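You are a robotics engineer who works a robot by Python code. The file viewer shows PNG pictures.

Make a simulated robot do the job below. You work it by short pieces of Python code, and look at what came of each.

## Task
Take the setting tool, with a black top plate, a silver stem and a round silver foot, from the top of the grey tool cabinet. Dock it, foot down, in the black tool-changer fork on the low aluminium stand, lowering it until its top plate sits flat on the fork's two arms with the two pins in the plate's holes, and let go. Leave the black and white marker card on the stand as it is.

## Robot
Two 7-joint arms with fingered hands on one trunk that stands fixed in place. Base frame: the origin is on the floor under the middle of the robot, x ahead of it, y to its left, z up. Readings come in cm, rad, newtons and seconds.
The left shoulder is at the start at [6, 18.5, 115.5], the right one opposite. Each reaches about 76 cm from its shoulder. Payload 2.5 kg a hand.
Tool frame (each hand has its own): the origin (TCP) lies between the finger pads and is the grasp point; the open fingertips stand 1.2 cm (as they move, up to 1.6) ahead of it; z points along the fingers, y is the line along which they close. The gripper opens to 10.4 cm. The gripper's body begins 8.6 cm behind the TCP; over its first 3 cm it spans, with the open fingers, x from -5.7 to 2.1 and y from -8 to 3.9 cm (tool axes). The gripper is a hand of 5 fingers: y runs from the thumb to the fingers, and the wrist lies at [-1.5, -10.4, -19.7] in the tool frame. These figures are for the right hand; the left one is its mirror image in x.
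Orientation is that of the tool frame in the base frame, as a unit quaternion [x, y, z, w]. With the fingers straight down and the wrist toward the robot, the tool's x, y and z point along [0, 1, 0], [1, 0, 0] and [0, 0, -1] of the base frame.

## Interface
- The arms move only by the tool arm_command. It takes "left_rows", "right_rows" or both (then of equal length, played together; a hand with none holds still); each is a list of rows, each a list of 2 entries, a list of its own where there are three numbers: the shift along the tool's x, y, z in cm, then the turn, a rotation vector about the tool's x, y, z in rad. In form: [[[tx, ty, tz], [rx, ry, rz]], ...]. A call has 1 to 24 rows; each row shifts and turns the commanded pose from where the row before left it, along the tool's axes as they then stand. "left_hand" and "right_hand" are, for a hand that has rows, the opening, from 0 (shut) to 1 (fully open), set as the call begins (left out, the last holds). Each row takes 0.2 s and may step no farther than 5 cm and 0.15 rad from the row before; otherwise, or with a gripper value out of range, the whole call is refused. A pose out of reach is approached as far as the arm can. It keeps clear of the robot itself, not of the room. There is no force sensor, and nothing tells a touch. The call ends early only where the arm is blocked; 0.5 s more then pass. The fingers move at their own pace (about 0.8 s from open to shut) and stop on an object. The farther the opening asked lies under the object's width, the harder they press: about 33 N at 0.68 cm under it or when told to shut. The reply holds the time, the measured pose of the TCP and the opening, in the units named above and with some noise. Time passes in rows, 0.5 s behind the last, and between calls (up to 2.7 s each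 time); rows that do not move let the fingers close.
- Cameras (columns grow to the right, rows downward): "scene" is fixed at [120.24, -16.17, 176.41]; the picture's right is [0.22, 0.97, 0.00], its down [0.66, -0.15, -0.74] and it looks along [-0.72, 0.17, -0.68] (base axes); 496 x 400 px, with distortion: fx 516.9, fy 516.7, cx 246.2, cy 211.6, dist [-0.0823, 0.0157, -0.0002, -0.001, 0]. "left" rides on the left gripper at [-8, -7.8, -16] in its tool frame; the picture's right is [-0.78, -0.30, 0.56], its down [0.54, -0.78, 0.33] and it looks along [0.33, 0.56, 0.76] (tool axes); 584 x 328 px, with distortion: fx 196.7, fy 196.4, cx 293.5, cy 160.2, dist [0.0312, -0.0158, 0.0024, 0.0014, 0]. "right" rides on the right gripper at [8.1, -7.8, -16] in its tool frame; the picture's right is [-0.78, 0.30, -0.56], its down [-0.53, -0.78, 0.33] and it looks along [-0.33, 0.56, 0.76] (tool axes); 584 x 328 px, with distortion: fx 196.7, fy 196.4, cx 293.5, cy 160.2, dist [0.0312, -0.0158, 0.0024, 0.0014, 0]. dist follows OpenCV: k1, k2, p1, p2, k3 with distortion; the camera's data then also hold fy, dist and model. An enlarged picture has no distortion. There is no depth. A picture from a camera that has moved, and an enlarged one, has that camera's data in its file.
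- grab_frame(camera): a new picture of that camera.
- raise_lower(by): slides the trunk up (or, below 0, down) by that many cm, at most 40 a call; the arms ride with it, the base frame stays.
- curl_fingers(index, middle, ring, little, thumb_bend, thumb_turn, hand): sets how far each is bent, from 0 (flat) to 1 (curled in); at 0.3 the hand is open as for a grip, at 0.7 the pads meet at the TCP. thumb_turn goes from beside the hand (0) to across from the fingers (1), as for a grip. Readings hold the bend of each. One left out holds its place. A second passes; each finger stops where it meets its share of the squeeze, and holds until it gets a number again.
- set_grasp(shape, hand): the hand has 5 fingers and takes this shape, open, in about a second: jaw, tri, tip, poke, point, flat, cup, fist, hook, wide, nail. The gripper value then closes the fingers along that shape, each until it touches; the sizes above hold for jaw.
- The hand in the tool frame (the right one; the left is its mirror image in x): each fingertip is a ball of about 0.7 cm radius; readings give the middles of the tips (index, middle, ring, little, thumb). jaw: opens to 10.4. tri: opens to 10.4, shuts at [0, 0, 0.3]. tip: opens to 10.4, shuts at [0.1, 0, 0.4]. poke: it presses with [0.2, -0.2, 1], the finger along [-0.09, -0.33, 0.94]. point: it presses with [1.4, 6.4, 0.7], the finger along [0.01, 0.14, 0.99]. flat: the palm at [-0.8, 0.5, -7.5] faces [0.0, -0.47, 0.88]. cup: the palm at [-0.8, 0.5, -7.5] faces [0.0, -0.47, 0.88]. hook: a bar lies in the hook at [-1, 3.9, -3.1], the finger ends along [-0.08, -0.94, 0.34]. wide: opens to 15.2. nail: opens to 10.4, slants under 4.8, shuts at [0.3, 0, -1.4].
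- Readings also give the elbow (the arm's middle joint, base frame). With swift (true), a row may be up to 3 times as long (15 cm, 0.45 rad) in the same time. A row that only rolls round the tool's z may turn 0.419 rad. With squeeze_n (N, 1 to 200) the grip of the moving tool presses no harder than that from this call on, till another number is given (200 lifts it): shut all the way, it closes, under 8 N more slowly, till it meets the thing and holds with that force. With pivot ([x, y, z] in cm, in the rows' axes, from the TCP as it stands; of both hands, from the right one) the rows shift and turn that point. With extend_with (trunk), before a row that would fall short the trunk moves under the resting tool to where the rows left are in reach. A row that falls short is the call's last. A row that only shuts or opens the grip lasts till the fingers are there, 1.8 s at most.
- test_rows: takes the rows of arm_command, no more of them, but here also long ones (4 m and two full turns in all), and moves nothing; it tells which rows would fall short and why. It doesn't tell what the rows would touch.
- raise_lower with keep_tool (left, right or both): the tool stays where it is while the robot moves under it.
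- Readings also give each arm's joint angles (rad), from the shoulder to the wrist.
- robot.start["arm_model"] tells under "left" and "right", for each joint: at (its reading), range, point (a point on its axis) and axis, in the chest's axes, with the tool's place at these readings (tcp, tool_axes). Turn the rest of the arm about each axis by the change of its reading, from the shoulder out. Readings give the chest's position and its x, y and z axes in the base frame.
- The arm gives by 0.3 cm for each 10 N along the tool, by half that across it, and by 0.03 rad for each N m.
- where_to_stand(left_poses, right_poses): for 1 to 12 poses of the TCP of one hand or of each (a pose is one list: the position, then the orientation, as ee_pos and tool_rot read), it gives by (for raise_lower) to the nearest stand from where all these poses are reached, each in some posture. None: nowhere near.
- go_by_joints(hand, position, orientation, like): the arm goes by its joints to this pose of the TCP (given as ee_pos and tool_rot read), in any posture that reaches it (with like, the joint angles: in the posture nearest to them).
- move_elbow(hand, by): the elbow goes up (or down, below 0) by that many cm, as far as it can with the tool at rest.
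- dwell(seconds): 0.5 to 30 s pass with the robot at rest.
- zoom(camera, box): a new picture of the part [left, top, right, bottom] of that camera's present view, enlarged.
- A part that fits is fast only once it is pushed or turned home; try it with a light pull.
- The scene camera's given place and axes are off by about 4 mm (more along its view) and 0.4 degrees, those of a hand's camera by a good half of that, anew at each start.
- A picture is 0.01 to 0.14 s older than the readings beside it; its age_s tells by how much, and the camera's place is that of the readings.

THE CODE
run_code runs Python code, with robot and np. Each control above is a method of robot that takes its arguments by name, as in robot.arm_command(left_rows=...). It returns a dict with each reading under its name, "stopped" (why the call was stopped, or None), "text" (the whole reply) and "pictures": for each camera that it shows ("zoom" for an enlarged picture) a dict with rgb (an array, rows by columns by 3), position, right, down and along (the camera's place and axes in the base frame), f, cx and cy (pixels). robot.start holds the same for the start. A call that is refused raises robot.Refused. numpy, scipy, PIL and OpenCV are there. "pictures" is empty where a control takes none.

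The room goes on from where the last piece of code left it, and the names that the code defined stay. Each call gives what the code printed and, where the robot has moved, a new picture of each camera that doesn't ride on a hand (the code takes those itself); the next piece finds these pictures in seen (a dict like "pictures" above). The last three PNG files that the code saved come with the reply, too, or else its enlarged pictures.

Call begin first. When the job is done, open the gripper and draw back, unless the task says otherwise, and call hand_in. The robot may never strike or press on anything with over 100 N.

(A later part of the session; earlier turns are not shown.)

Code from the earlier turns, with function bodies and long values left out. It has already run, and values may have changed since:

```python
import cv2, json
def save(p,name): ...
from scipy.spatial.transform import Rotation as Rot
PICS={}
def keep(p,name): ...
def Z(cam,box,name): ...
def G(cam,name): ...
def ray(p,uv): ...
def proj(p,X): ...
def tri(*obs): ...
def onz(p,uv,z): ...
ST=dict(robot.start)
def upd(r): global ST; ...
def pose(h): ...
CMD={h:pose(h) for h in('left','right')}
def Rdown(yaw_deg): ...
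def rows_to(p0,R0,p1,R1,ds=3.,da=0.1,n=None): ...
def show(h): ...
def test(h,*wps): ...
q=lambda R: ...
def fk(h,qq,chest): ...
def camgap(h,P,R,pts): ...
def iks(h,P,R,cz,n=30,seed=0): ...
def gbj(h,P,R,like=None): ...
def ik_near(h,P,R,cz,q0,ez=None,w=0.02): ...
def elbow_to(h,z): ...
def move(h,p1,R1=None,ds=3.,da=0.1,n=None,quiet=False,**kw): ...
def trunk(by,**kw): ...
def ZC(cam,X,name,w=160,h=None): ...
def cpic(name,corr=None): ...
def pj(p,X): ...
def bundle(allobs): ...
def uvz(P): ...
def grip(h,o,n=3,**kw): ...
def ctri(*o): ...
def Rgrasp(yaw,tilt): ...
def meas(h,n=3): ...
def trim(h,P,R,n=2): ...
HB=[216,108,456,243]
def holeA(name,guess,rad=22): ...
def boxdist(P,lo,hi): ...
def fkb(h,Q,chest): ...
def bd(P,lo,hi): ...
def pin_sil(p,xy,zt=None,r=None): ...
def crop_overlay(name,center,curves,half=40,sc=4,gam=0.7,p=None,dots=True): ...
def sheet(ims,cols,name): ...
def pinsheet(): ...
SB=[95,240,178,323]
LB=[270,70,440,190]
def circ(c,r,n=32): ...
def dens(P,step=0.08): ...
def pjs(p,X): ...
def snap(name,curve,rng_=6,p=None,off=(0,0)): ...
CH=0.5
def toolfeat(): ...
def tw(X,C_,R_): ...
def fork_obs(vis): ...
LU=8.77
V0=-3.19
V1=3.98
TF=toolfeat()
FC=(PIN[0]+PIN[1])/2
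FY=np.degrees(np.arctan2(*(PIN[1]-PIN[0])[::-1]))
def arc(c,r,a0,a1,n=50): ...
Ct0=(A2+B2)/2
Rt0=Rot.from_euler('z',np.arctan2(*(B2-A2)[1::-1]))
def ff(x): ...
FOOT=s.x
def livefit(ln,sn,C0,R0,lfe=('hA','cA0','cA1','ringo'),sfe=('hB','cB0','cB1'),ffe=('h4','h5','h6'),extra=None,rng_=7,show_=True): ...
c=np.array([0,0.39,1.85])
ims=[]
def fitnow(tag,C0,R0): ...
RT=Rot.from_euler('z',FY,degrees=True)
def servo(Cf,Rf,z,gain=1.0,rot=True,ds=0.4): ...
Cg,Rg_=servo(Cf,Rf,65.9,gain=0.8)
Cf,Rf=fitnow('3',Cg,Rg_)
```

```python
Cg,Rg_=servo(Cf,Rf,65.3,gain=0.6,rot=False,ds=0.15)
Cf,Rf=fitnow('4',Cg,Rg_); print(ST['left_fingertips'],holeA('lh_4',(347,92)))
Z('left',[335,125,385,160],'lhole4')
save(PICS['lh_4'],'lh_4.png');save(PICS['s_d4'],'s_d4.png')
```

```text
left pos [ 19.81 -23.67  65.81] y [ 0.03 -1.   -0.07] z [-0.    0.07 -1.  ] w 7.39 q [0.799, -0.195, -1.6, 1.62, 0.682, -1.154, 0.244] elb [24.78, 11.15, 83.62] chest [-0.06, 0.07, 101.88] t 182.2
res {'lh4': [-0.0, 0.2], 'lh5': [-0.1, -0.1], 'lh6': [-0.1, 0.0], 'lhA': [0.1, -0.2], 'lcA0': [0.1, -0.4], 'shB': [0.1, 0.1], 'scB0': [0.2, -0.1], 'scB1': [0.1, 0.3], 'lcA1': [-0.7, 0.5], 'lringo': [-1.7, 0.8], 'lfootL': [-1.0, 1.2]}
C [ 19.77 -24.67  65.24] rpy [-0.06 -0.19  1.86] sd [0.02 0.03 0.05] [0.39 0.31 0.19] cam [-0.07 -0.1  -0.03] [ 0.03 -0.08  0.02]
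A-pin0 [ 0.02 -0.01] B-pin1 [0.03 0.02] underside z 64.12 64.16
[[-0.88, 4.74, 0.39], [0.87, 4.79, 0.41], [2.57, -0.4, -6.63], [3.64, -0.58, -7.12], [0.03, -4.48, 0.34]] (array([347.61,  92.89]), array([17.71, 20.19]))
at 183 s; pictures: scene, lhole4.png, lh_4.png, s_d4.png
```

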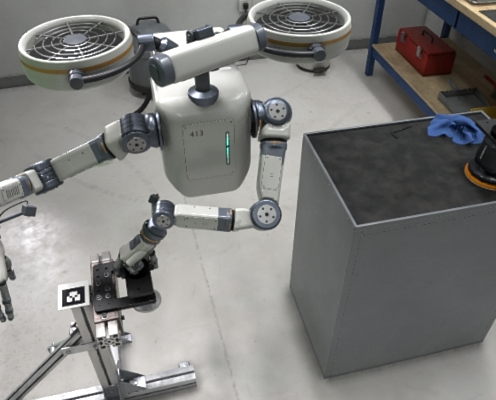

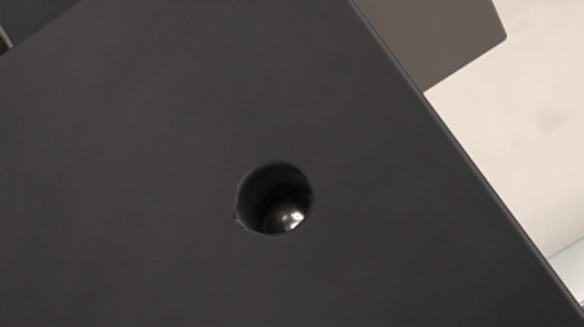

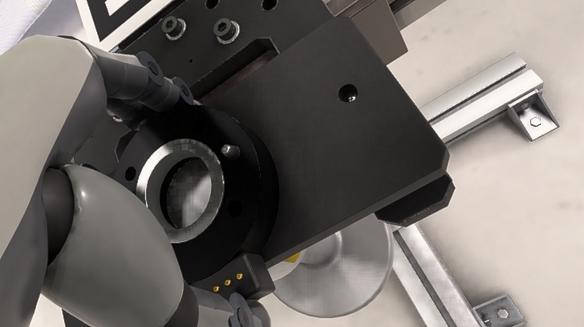

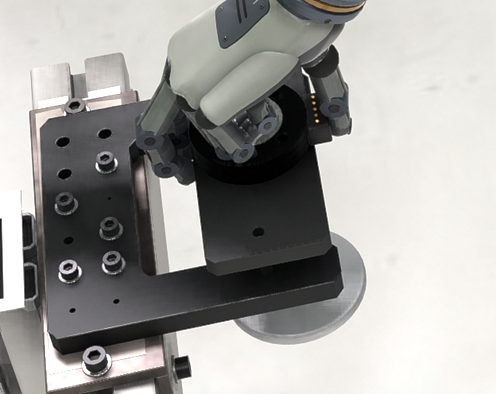

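```python
def fitnow2(tag,C0,R0,ffe=('h4','h6')):
    Z('scene',SB,'s_d'+tag); Z('left',[270,55,440,175],'ld'+tag); Z('left',HB,'lh_'+tag)
    return livefit('ld'+tag,'s_d'+tag,C0,R0,lfe=('cA0',),sfe=('cB0','cB1'),ffe=('h4','h5','h6'),extra=[('lh_'+tag,cpic('lh_'+tag),('cA0','ringo','footL'))],rng_=4)
Cg,Rg_=servo(Cf,Rf,63.7,gain=0.0,rot=False,ds=0.2)
Cf,Rf=fitnow2('5',Cg,Rg_); print(ST['left_fingertips'])
save(PICS['lh_5'],'lh_5.png');save(PICS['s_d5'],'s_d5.png')
```

```text
left pos [ 19.77 -23.52  64.17] y [ 0.03 -1.   -0.07] z [-0.    0.07 -1.  ] w 7.27 q [0.777, -0.192, -1.62, 1.581, 0.668, -1.114, 0.227] elb [24.17, 11.45, 83.06] chest [-0.06, 0.08, 101.88] t 185.0
res {'lh4': [0.1, -0.0], 'lh5': [-0.2, 0.2], 'lh6': [-0.0, -0.0], 'lcA0': [0.4, -0.3], 'scB0': [0.2, 0.2], 'scB1': [-0.0, 0.1], 'lringo': [-0.7, -0.2], 'lfootL': [-0.8, 0.3]}
C [ 19.73 -24.66  63.7 ] rpy [0.6  0.04 1.86] sd [0.03 0.05 0.09] [0.38 0.38 0.32] cam [-0.04  0.   -0.01] [-0.02 -0.05  0.  ]
A-pin0 [-0.02  0.01] B-pin1 [-0.02  0.03] underside z 62.61 62.6
[[-0.88, 4.74, 0.39], [0.87, 4.79, 0.41], [2.57, -0.4, -6.63], [3.64, -0.58, -7.12], [-0.06, -4.49, 0.38]]
at 186 s; pictures: scene, live.png, lh_5.png, s_d5.png
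```

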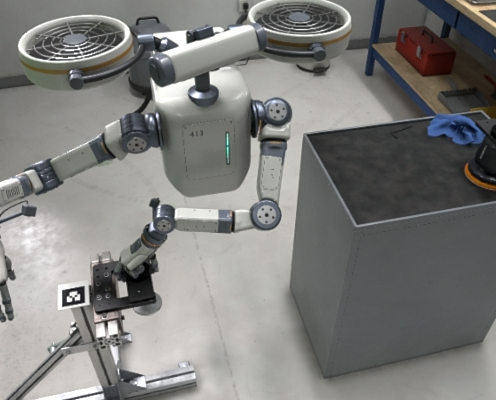

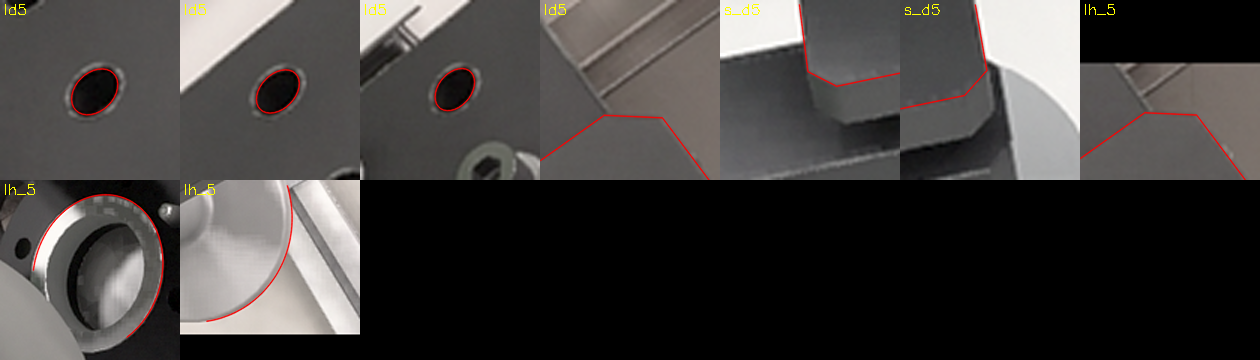

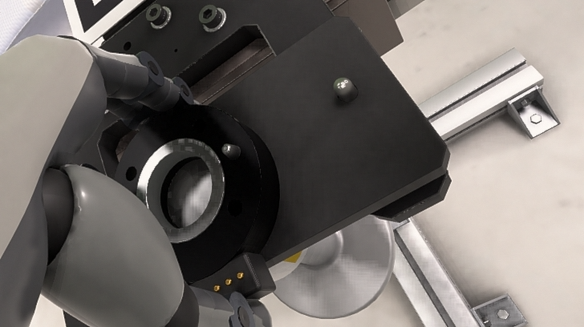

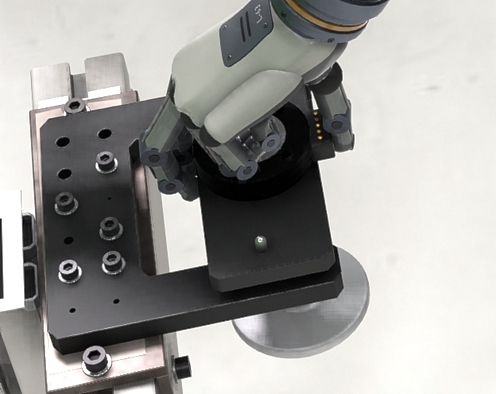

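```python
Cg,Rg_=servo(Cf,Rf,62.75,gain=0.0,rot=False,ds=0.15)
Cf,Rf=fitnow2('6',Cg,Rg_); print(ST['left_fingertips'],CMD['left'][0])
p0,R0=CMD['left']; move('left',p0-[0,0,0.2],ds=0.07); upd(robot.dwell(seconds=0.7))
Cf,Rf=fitnow2('7',Cf-[0,0,0.1],Rf); print(ST['left_fingertips'],CMD['left'][0])
save(PICS['lh_7'],'lh_7.png');save(PICS['s_d7'],'s_d7.png')
```

```text
left pos [ 19.82 -23.58  63.32] y [ 0.03 -1.   -0.06] z [-0.01  0.06 -1.  ] w 7.27 q [0.733, -0.185, -1.607, 1.559, 0.641, -1.101, 0.195] elb [23.54, 11.72, 82.4] chest [-0.1, -0.02, 101.91] t 187.3
res {'lh4': [0.2, 0.0], 'lh5': [-0.2, -0.0], 'lh6': [-0.0, 0.2], 'lcA0': [0.3, -0.3], 'scB0': [0.5, -0.4], 'scB1': [-0.0, 1.3], 'lringo': [-0.1, -1.1], 'lfootL': [-1.1, 1.8]}
C [ 19.72 -24.7   62.76] rpy [ 0.78 -0.52  2.23] sd [0.03 0.05 0.09] [0.49 0.41 0.34] cam [-0.04 -0.02 -0.02] [-0.04 -0.05 -0.01]
A-pin0 [-0.02 -0.07] B-pin1 [-0.02  0.04] underside z 61.6 61.73
[[-0.88, 4.74, 0.39], [0.87, 4.79, 0.41], [2.57, -0.4, -6.63], [3.64, -0.58, -7.12], [-0.06, -4.49, 0.38]] [ 19.81 -23.55  63.17]
left pos [ 19.83 -23.59  63.29] y [ 0.03 -1.   -0.06] z [-0.    0.06 -1.  ] w 7.27 q [0.733, -0.183, -1.609, 1.559, 0.637, -1.098, 0.195] elb [23.54, 11.72, 82.4] chest [-0.1, -0.01, 101.91] t 188.7
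res {'lh4': [0.1, 0.0], 'lh5': [-0.2, -0.0], 'lh6': [0.0, 0.2], 'lcA0': [0.2, -0.3], 'scB0': [0.5, -0.4], 'scB1': [0.0, 1.5], 'lringo': [-0.0, -1.2], 'lfootL': [-1.3, 2.2]}
C [ 19.73 -24.72  62.75] rpy [ 0.77 -0.64  2.2 ] sd [0.03 0.05 0.09] [0.53 0.42 0.34] cam [-0.04 -0.02 -0.02] [-0.04 -0.05 -0.  ]
A-pin0 [-0.01 -0.09] B-pin1 [-0.    0.02] underside z 61.57 61.73
[[-0.88, 4.74, 0.39], [0.87, 4.79, 0.41], [2.57, -0.4, -6.63], [3.64, -0.58, -7.12], [-0.06, -4.49, 0.38]] [ 19.81 -23.55  62.97]
at 189 s; pictures: scene, live.png, lh_7.png, s_d7.png
```

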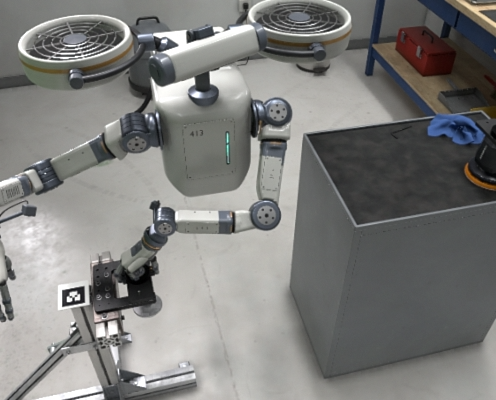

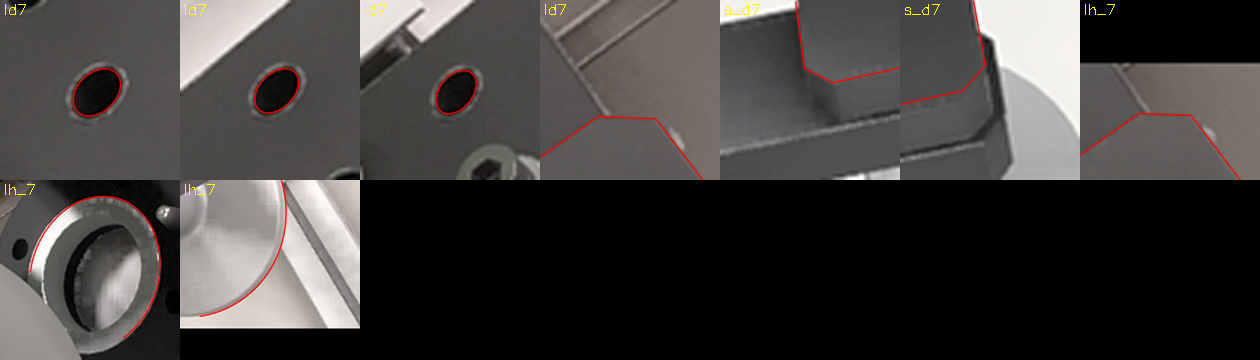

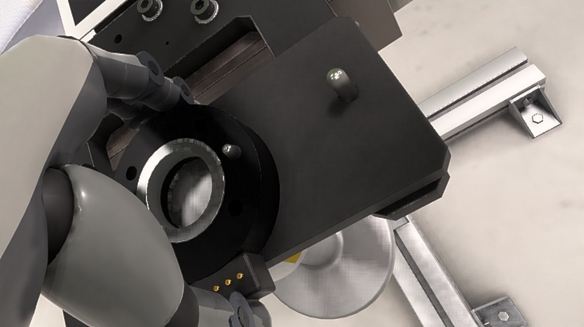

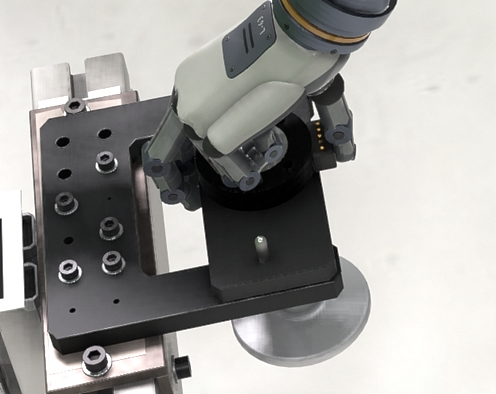

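```python
p0,R0=CMD['left']; move('left',p0+[0,0,0.18],ds=0.1)
grip('left',0.84,n=5)
grip('left',0.96,n=5); show('left')
Z('scene',SB,'s_d8'); Z('left',HB,'lh_8')
```

```text
left pos [ 19.82 -23.58  63.29] y [ 0.03 -1.   -0.06] z [-0.01  0.06 -1.  ] w 7.27 q [0.733, -0.185, -1.609, 1.559, 0.639, -1.1, 0.195] elb [23.54, 11.72, 82.4] chest [-0.1, -0.02, 101.9] t 189.9
left width 8.78 tips [[-0.92, 5.16, 0.34], [0.87, 5.02, 0.4], [2.44, -0.69, -5.58], [3.57, -0.96, -6.28], [-0.06, -5.16, 0.29]] bend [0.36, 0.36, 0.95, 0.96, 0.37, 0.98]
left width 9.46 tips [[-0.91, 5.54, 0.33], [0.88, 5.76, 0.39], [2.44, -0.69, -5.58], [3.57, -0.96, -6.28], [0.03, -5.81, 0.17]] bend [0.33, 0.31, 0.95, 0.96, 0.35, 0.97]
left pos [ 19.87 -23.51  63.25] y [ 0.03 -1.   -0.06] z [-0.01  0.06 -1.  ] w 9.46 q [0.731, -0.185, -1.609, 1.555, 0.637, -1.098, 0.195] elb [23.56, 11.62, 82.35] chest [-0.11, -0.01, 101.9] t 193.5
at 194 s; pictures: scene, s_d8.png, lh_8.png
```

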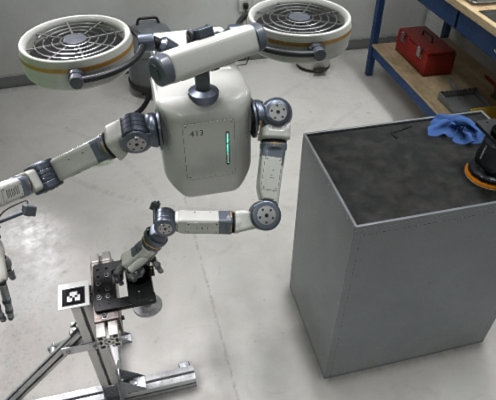

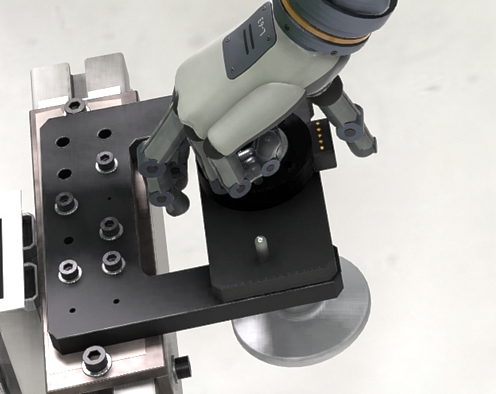

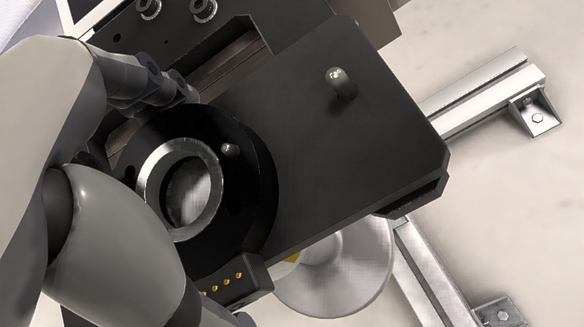

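```python
p0,R0=CMD['left']
move('left',p0+[0,0,8],ds=0.8)
move('left',[22,-12,76],Rdown(-88),ds=2,da=0.05,left_hand=1.0)
upd(robot.dwell(seconds=1))
ZC('left',np.r_[FC,62]+[0,-1,0],'lend',200)
Z('scene',SB,'s_end'); Z('scene',[50,235,170,355],'s_end2')
```

```text
left pos [ 19.68 -23.41  71.38] y [ 0.03 -1.   -0.06] z [-0.01  0.06 -1.  ] w 9.46 q [0.888, -0.223, -1.524, 1.724, 0.756, -1.285, 0.3] elb [26.33, 10.65, 85.76] chest [-0.06, 0.03, 102.11] t 195.9
left pos [ 21.95 -11.91  76.15] y [ 0.04 -1.    0.  ] z [ 0. -0. -1.] w 9.77 q [1.014, 0.237, -1.412, 2.231, 0.922, -1.285, 0.337] elb [28.46, 22.85, 88.28] chest [-0.07, -0.1, 101.96] t 197.7
at 202 s; pictures: scene, lend.png, s_end.png, s_end2.png
```

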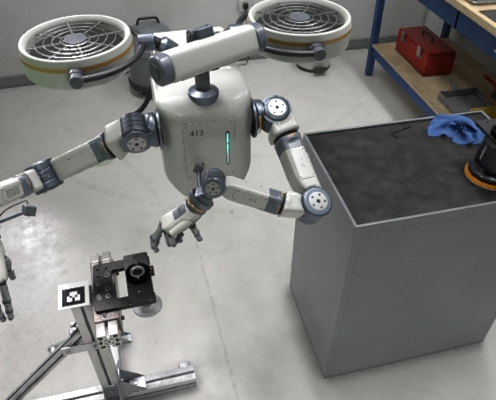

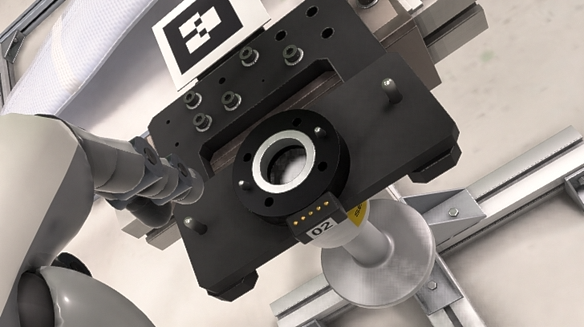

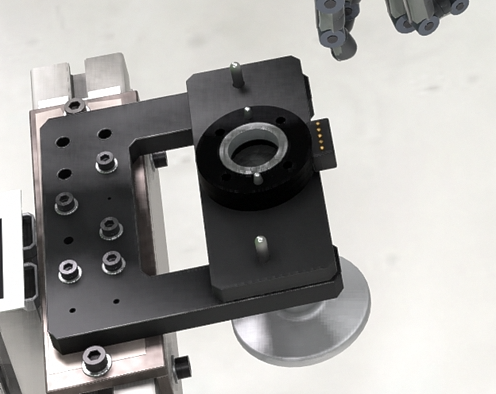

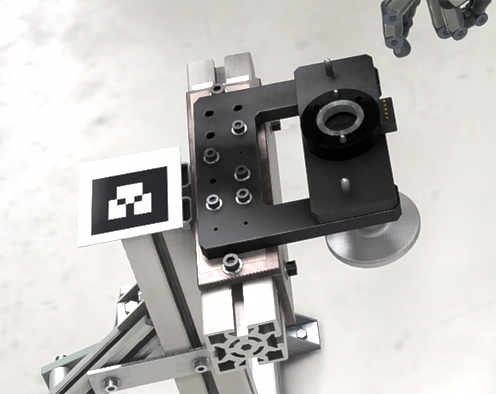

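```python
TF['footL2']=(FOOT[:3],arc(FOOT[:3],FOOT[3],20,170))
Cf,Rf=livefit('lend','s_end',np.r_[FC,62.72],RT,lfe=('cA0','ringo','footL2'),sfe=('cA0','cA1','cB0','cB1','ringo'),rng_=3)
a=cv2.cvtColor(PICS['s_fork']['rgb'],cv2.COLOR_RGB2GRAY)[140:255,70:190].astype(np.float32);b=cv2.cvtColor(PICS['s_end2']['rgb'],cv2.COLOR_RGB2GRAY)[140:255,70:190].astype(np.float32)
print('marker shift px',cv2.phaseCorrelate(a,b))
trunk(15)
move('left',pose('left')[0]+[8,6,0],ds=2)
upd(robot.dwell(seconds=2))
Z('scene',SB,'s_end3'); Z('scene',[290,90,496,260],'s_cab2')
```

```text
res {'lh4': [0.1, -0.0], 'lh5': [-0.1, 0.0], 'lh6': [-0.0, -0.2], 'lcA0': [0.5, 0.5], 'lringo': [-1.1, 0.3], 'lfootL2': [-1.8, -0.5], 'scA0': [0.8, -0.0], 'scA1': [-3.2, -0.7], 'scB0': [0.4, 0.2], 'scB1': [-0.4, 0.1], 'sringo': [0.6, -0.4]}
C [ 19.78 -24.64  62.81] rpy [ 0.46 -0.06  1.65] sd [0.05 0.03 0.06] [0.43 0.22 0.19] cam [ 0.02 -0.01 -0.01] [0.06 0.01 0.05]
A-pin0 [0.04 0.06] B-pin1 [0.04 0.03] underside z 61.71 61.72
marker shift px ((0.0557665556746656, -0.02929331259144874), 0.9425105120076074)
left pos [ 21.98 -11.93  90.99] y [ 0.04 -1.    0.  ] z [-0. -0. -1.] w 9.77 q [1.025, 0.236, -1.417, 2.231, 0.93, -1.283, 0.344] elb [29.02, 22.89, 103.38] chest [-0.06, 0.03, 116.85] t 206.4
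right pos [ 37.93 -52.    99.04] y [1. 0. 0.] z [ 0.  0. -1.] w 10.38 q [-0.147, 1.171, 0.714, 1.52, 1.299, -1.445, -0.309] elb [6.15, -43.85, 107.15] chest [-0.06, 0.03, 116.85] t 206.4
left pos [29.91 -5.82 91.03] y [ 0.03 -1.    0.  ] z [-0. -0. -1.] w 9.77 q [1.063, 0.515, -1.297, 2.129, 1.215, -1.152, -0.026] elb [27.73, 30.33, 105.64] chest [-0.06, 0.03, 116.85] t 208.5
at 213 s; pictures: scene, live.png, s_end3.png, s_cab2.png
```

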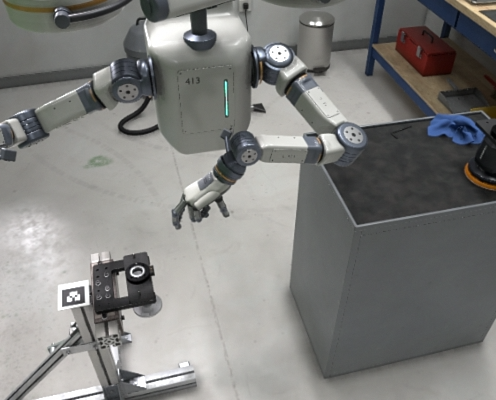

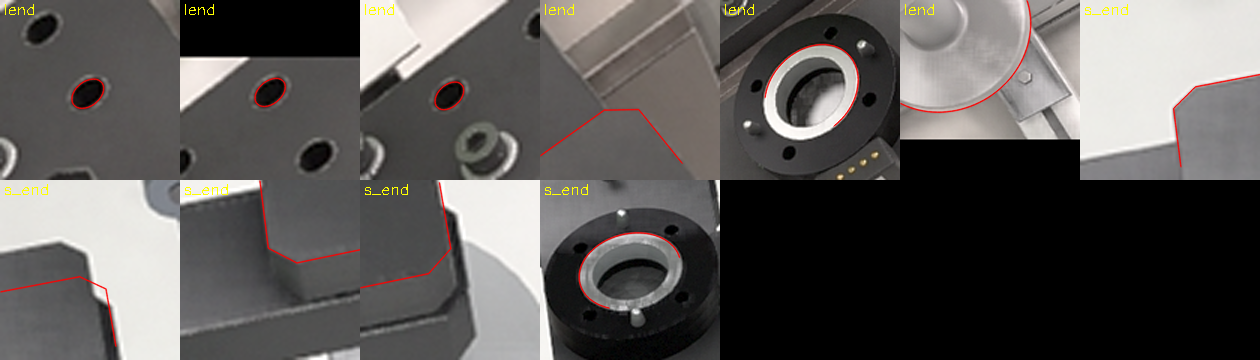

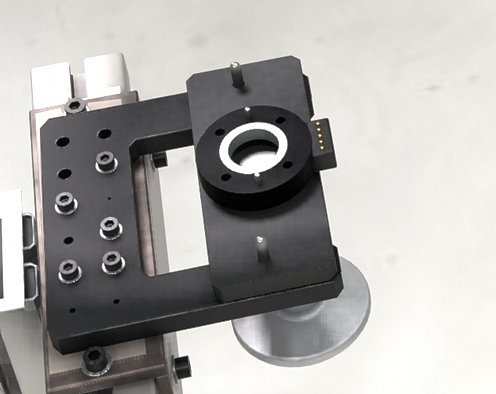

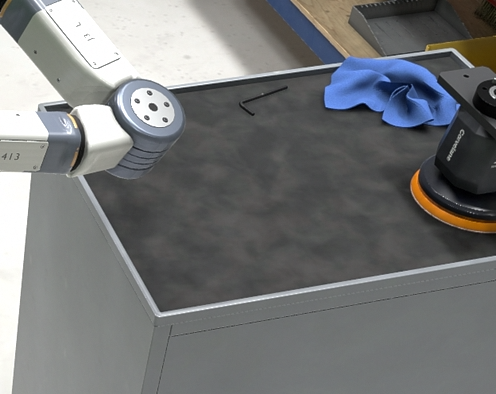

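Request:
hand_in()

```text
Handed in.
```

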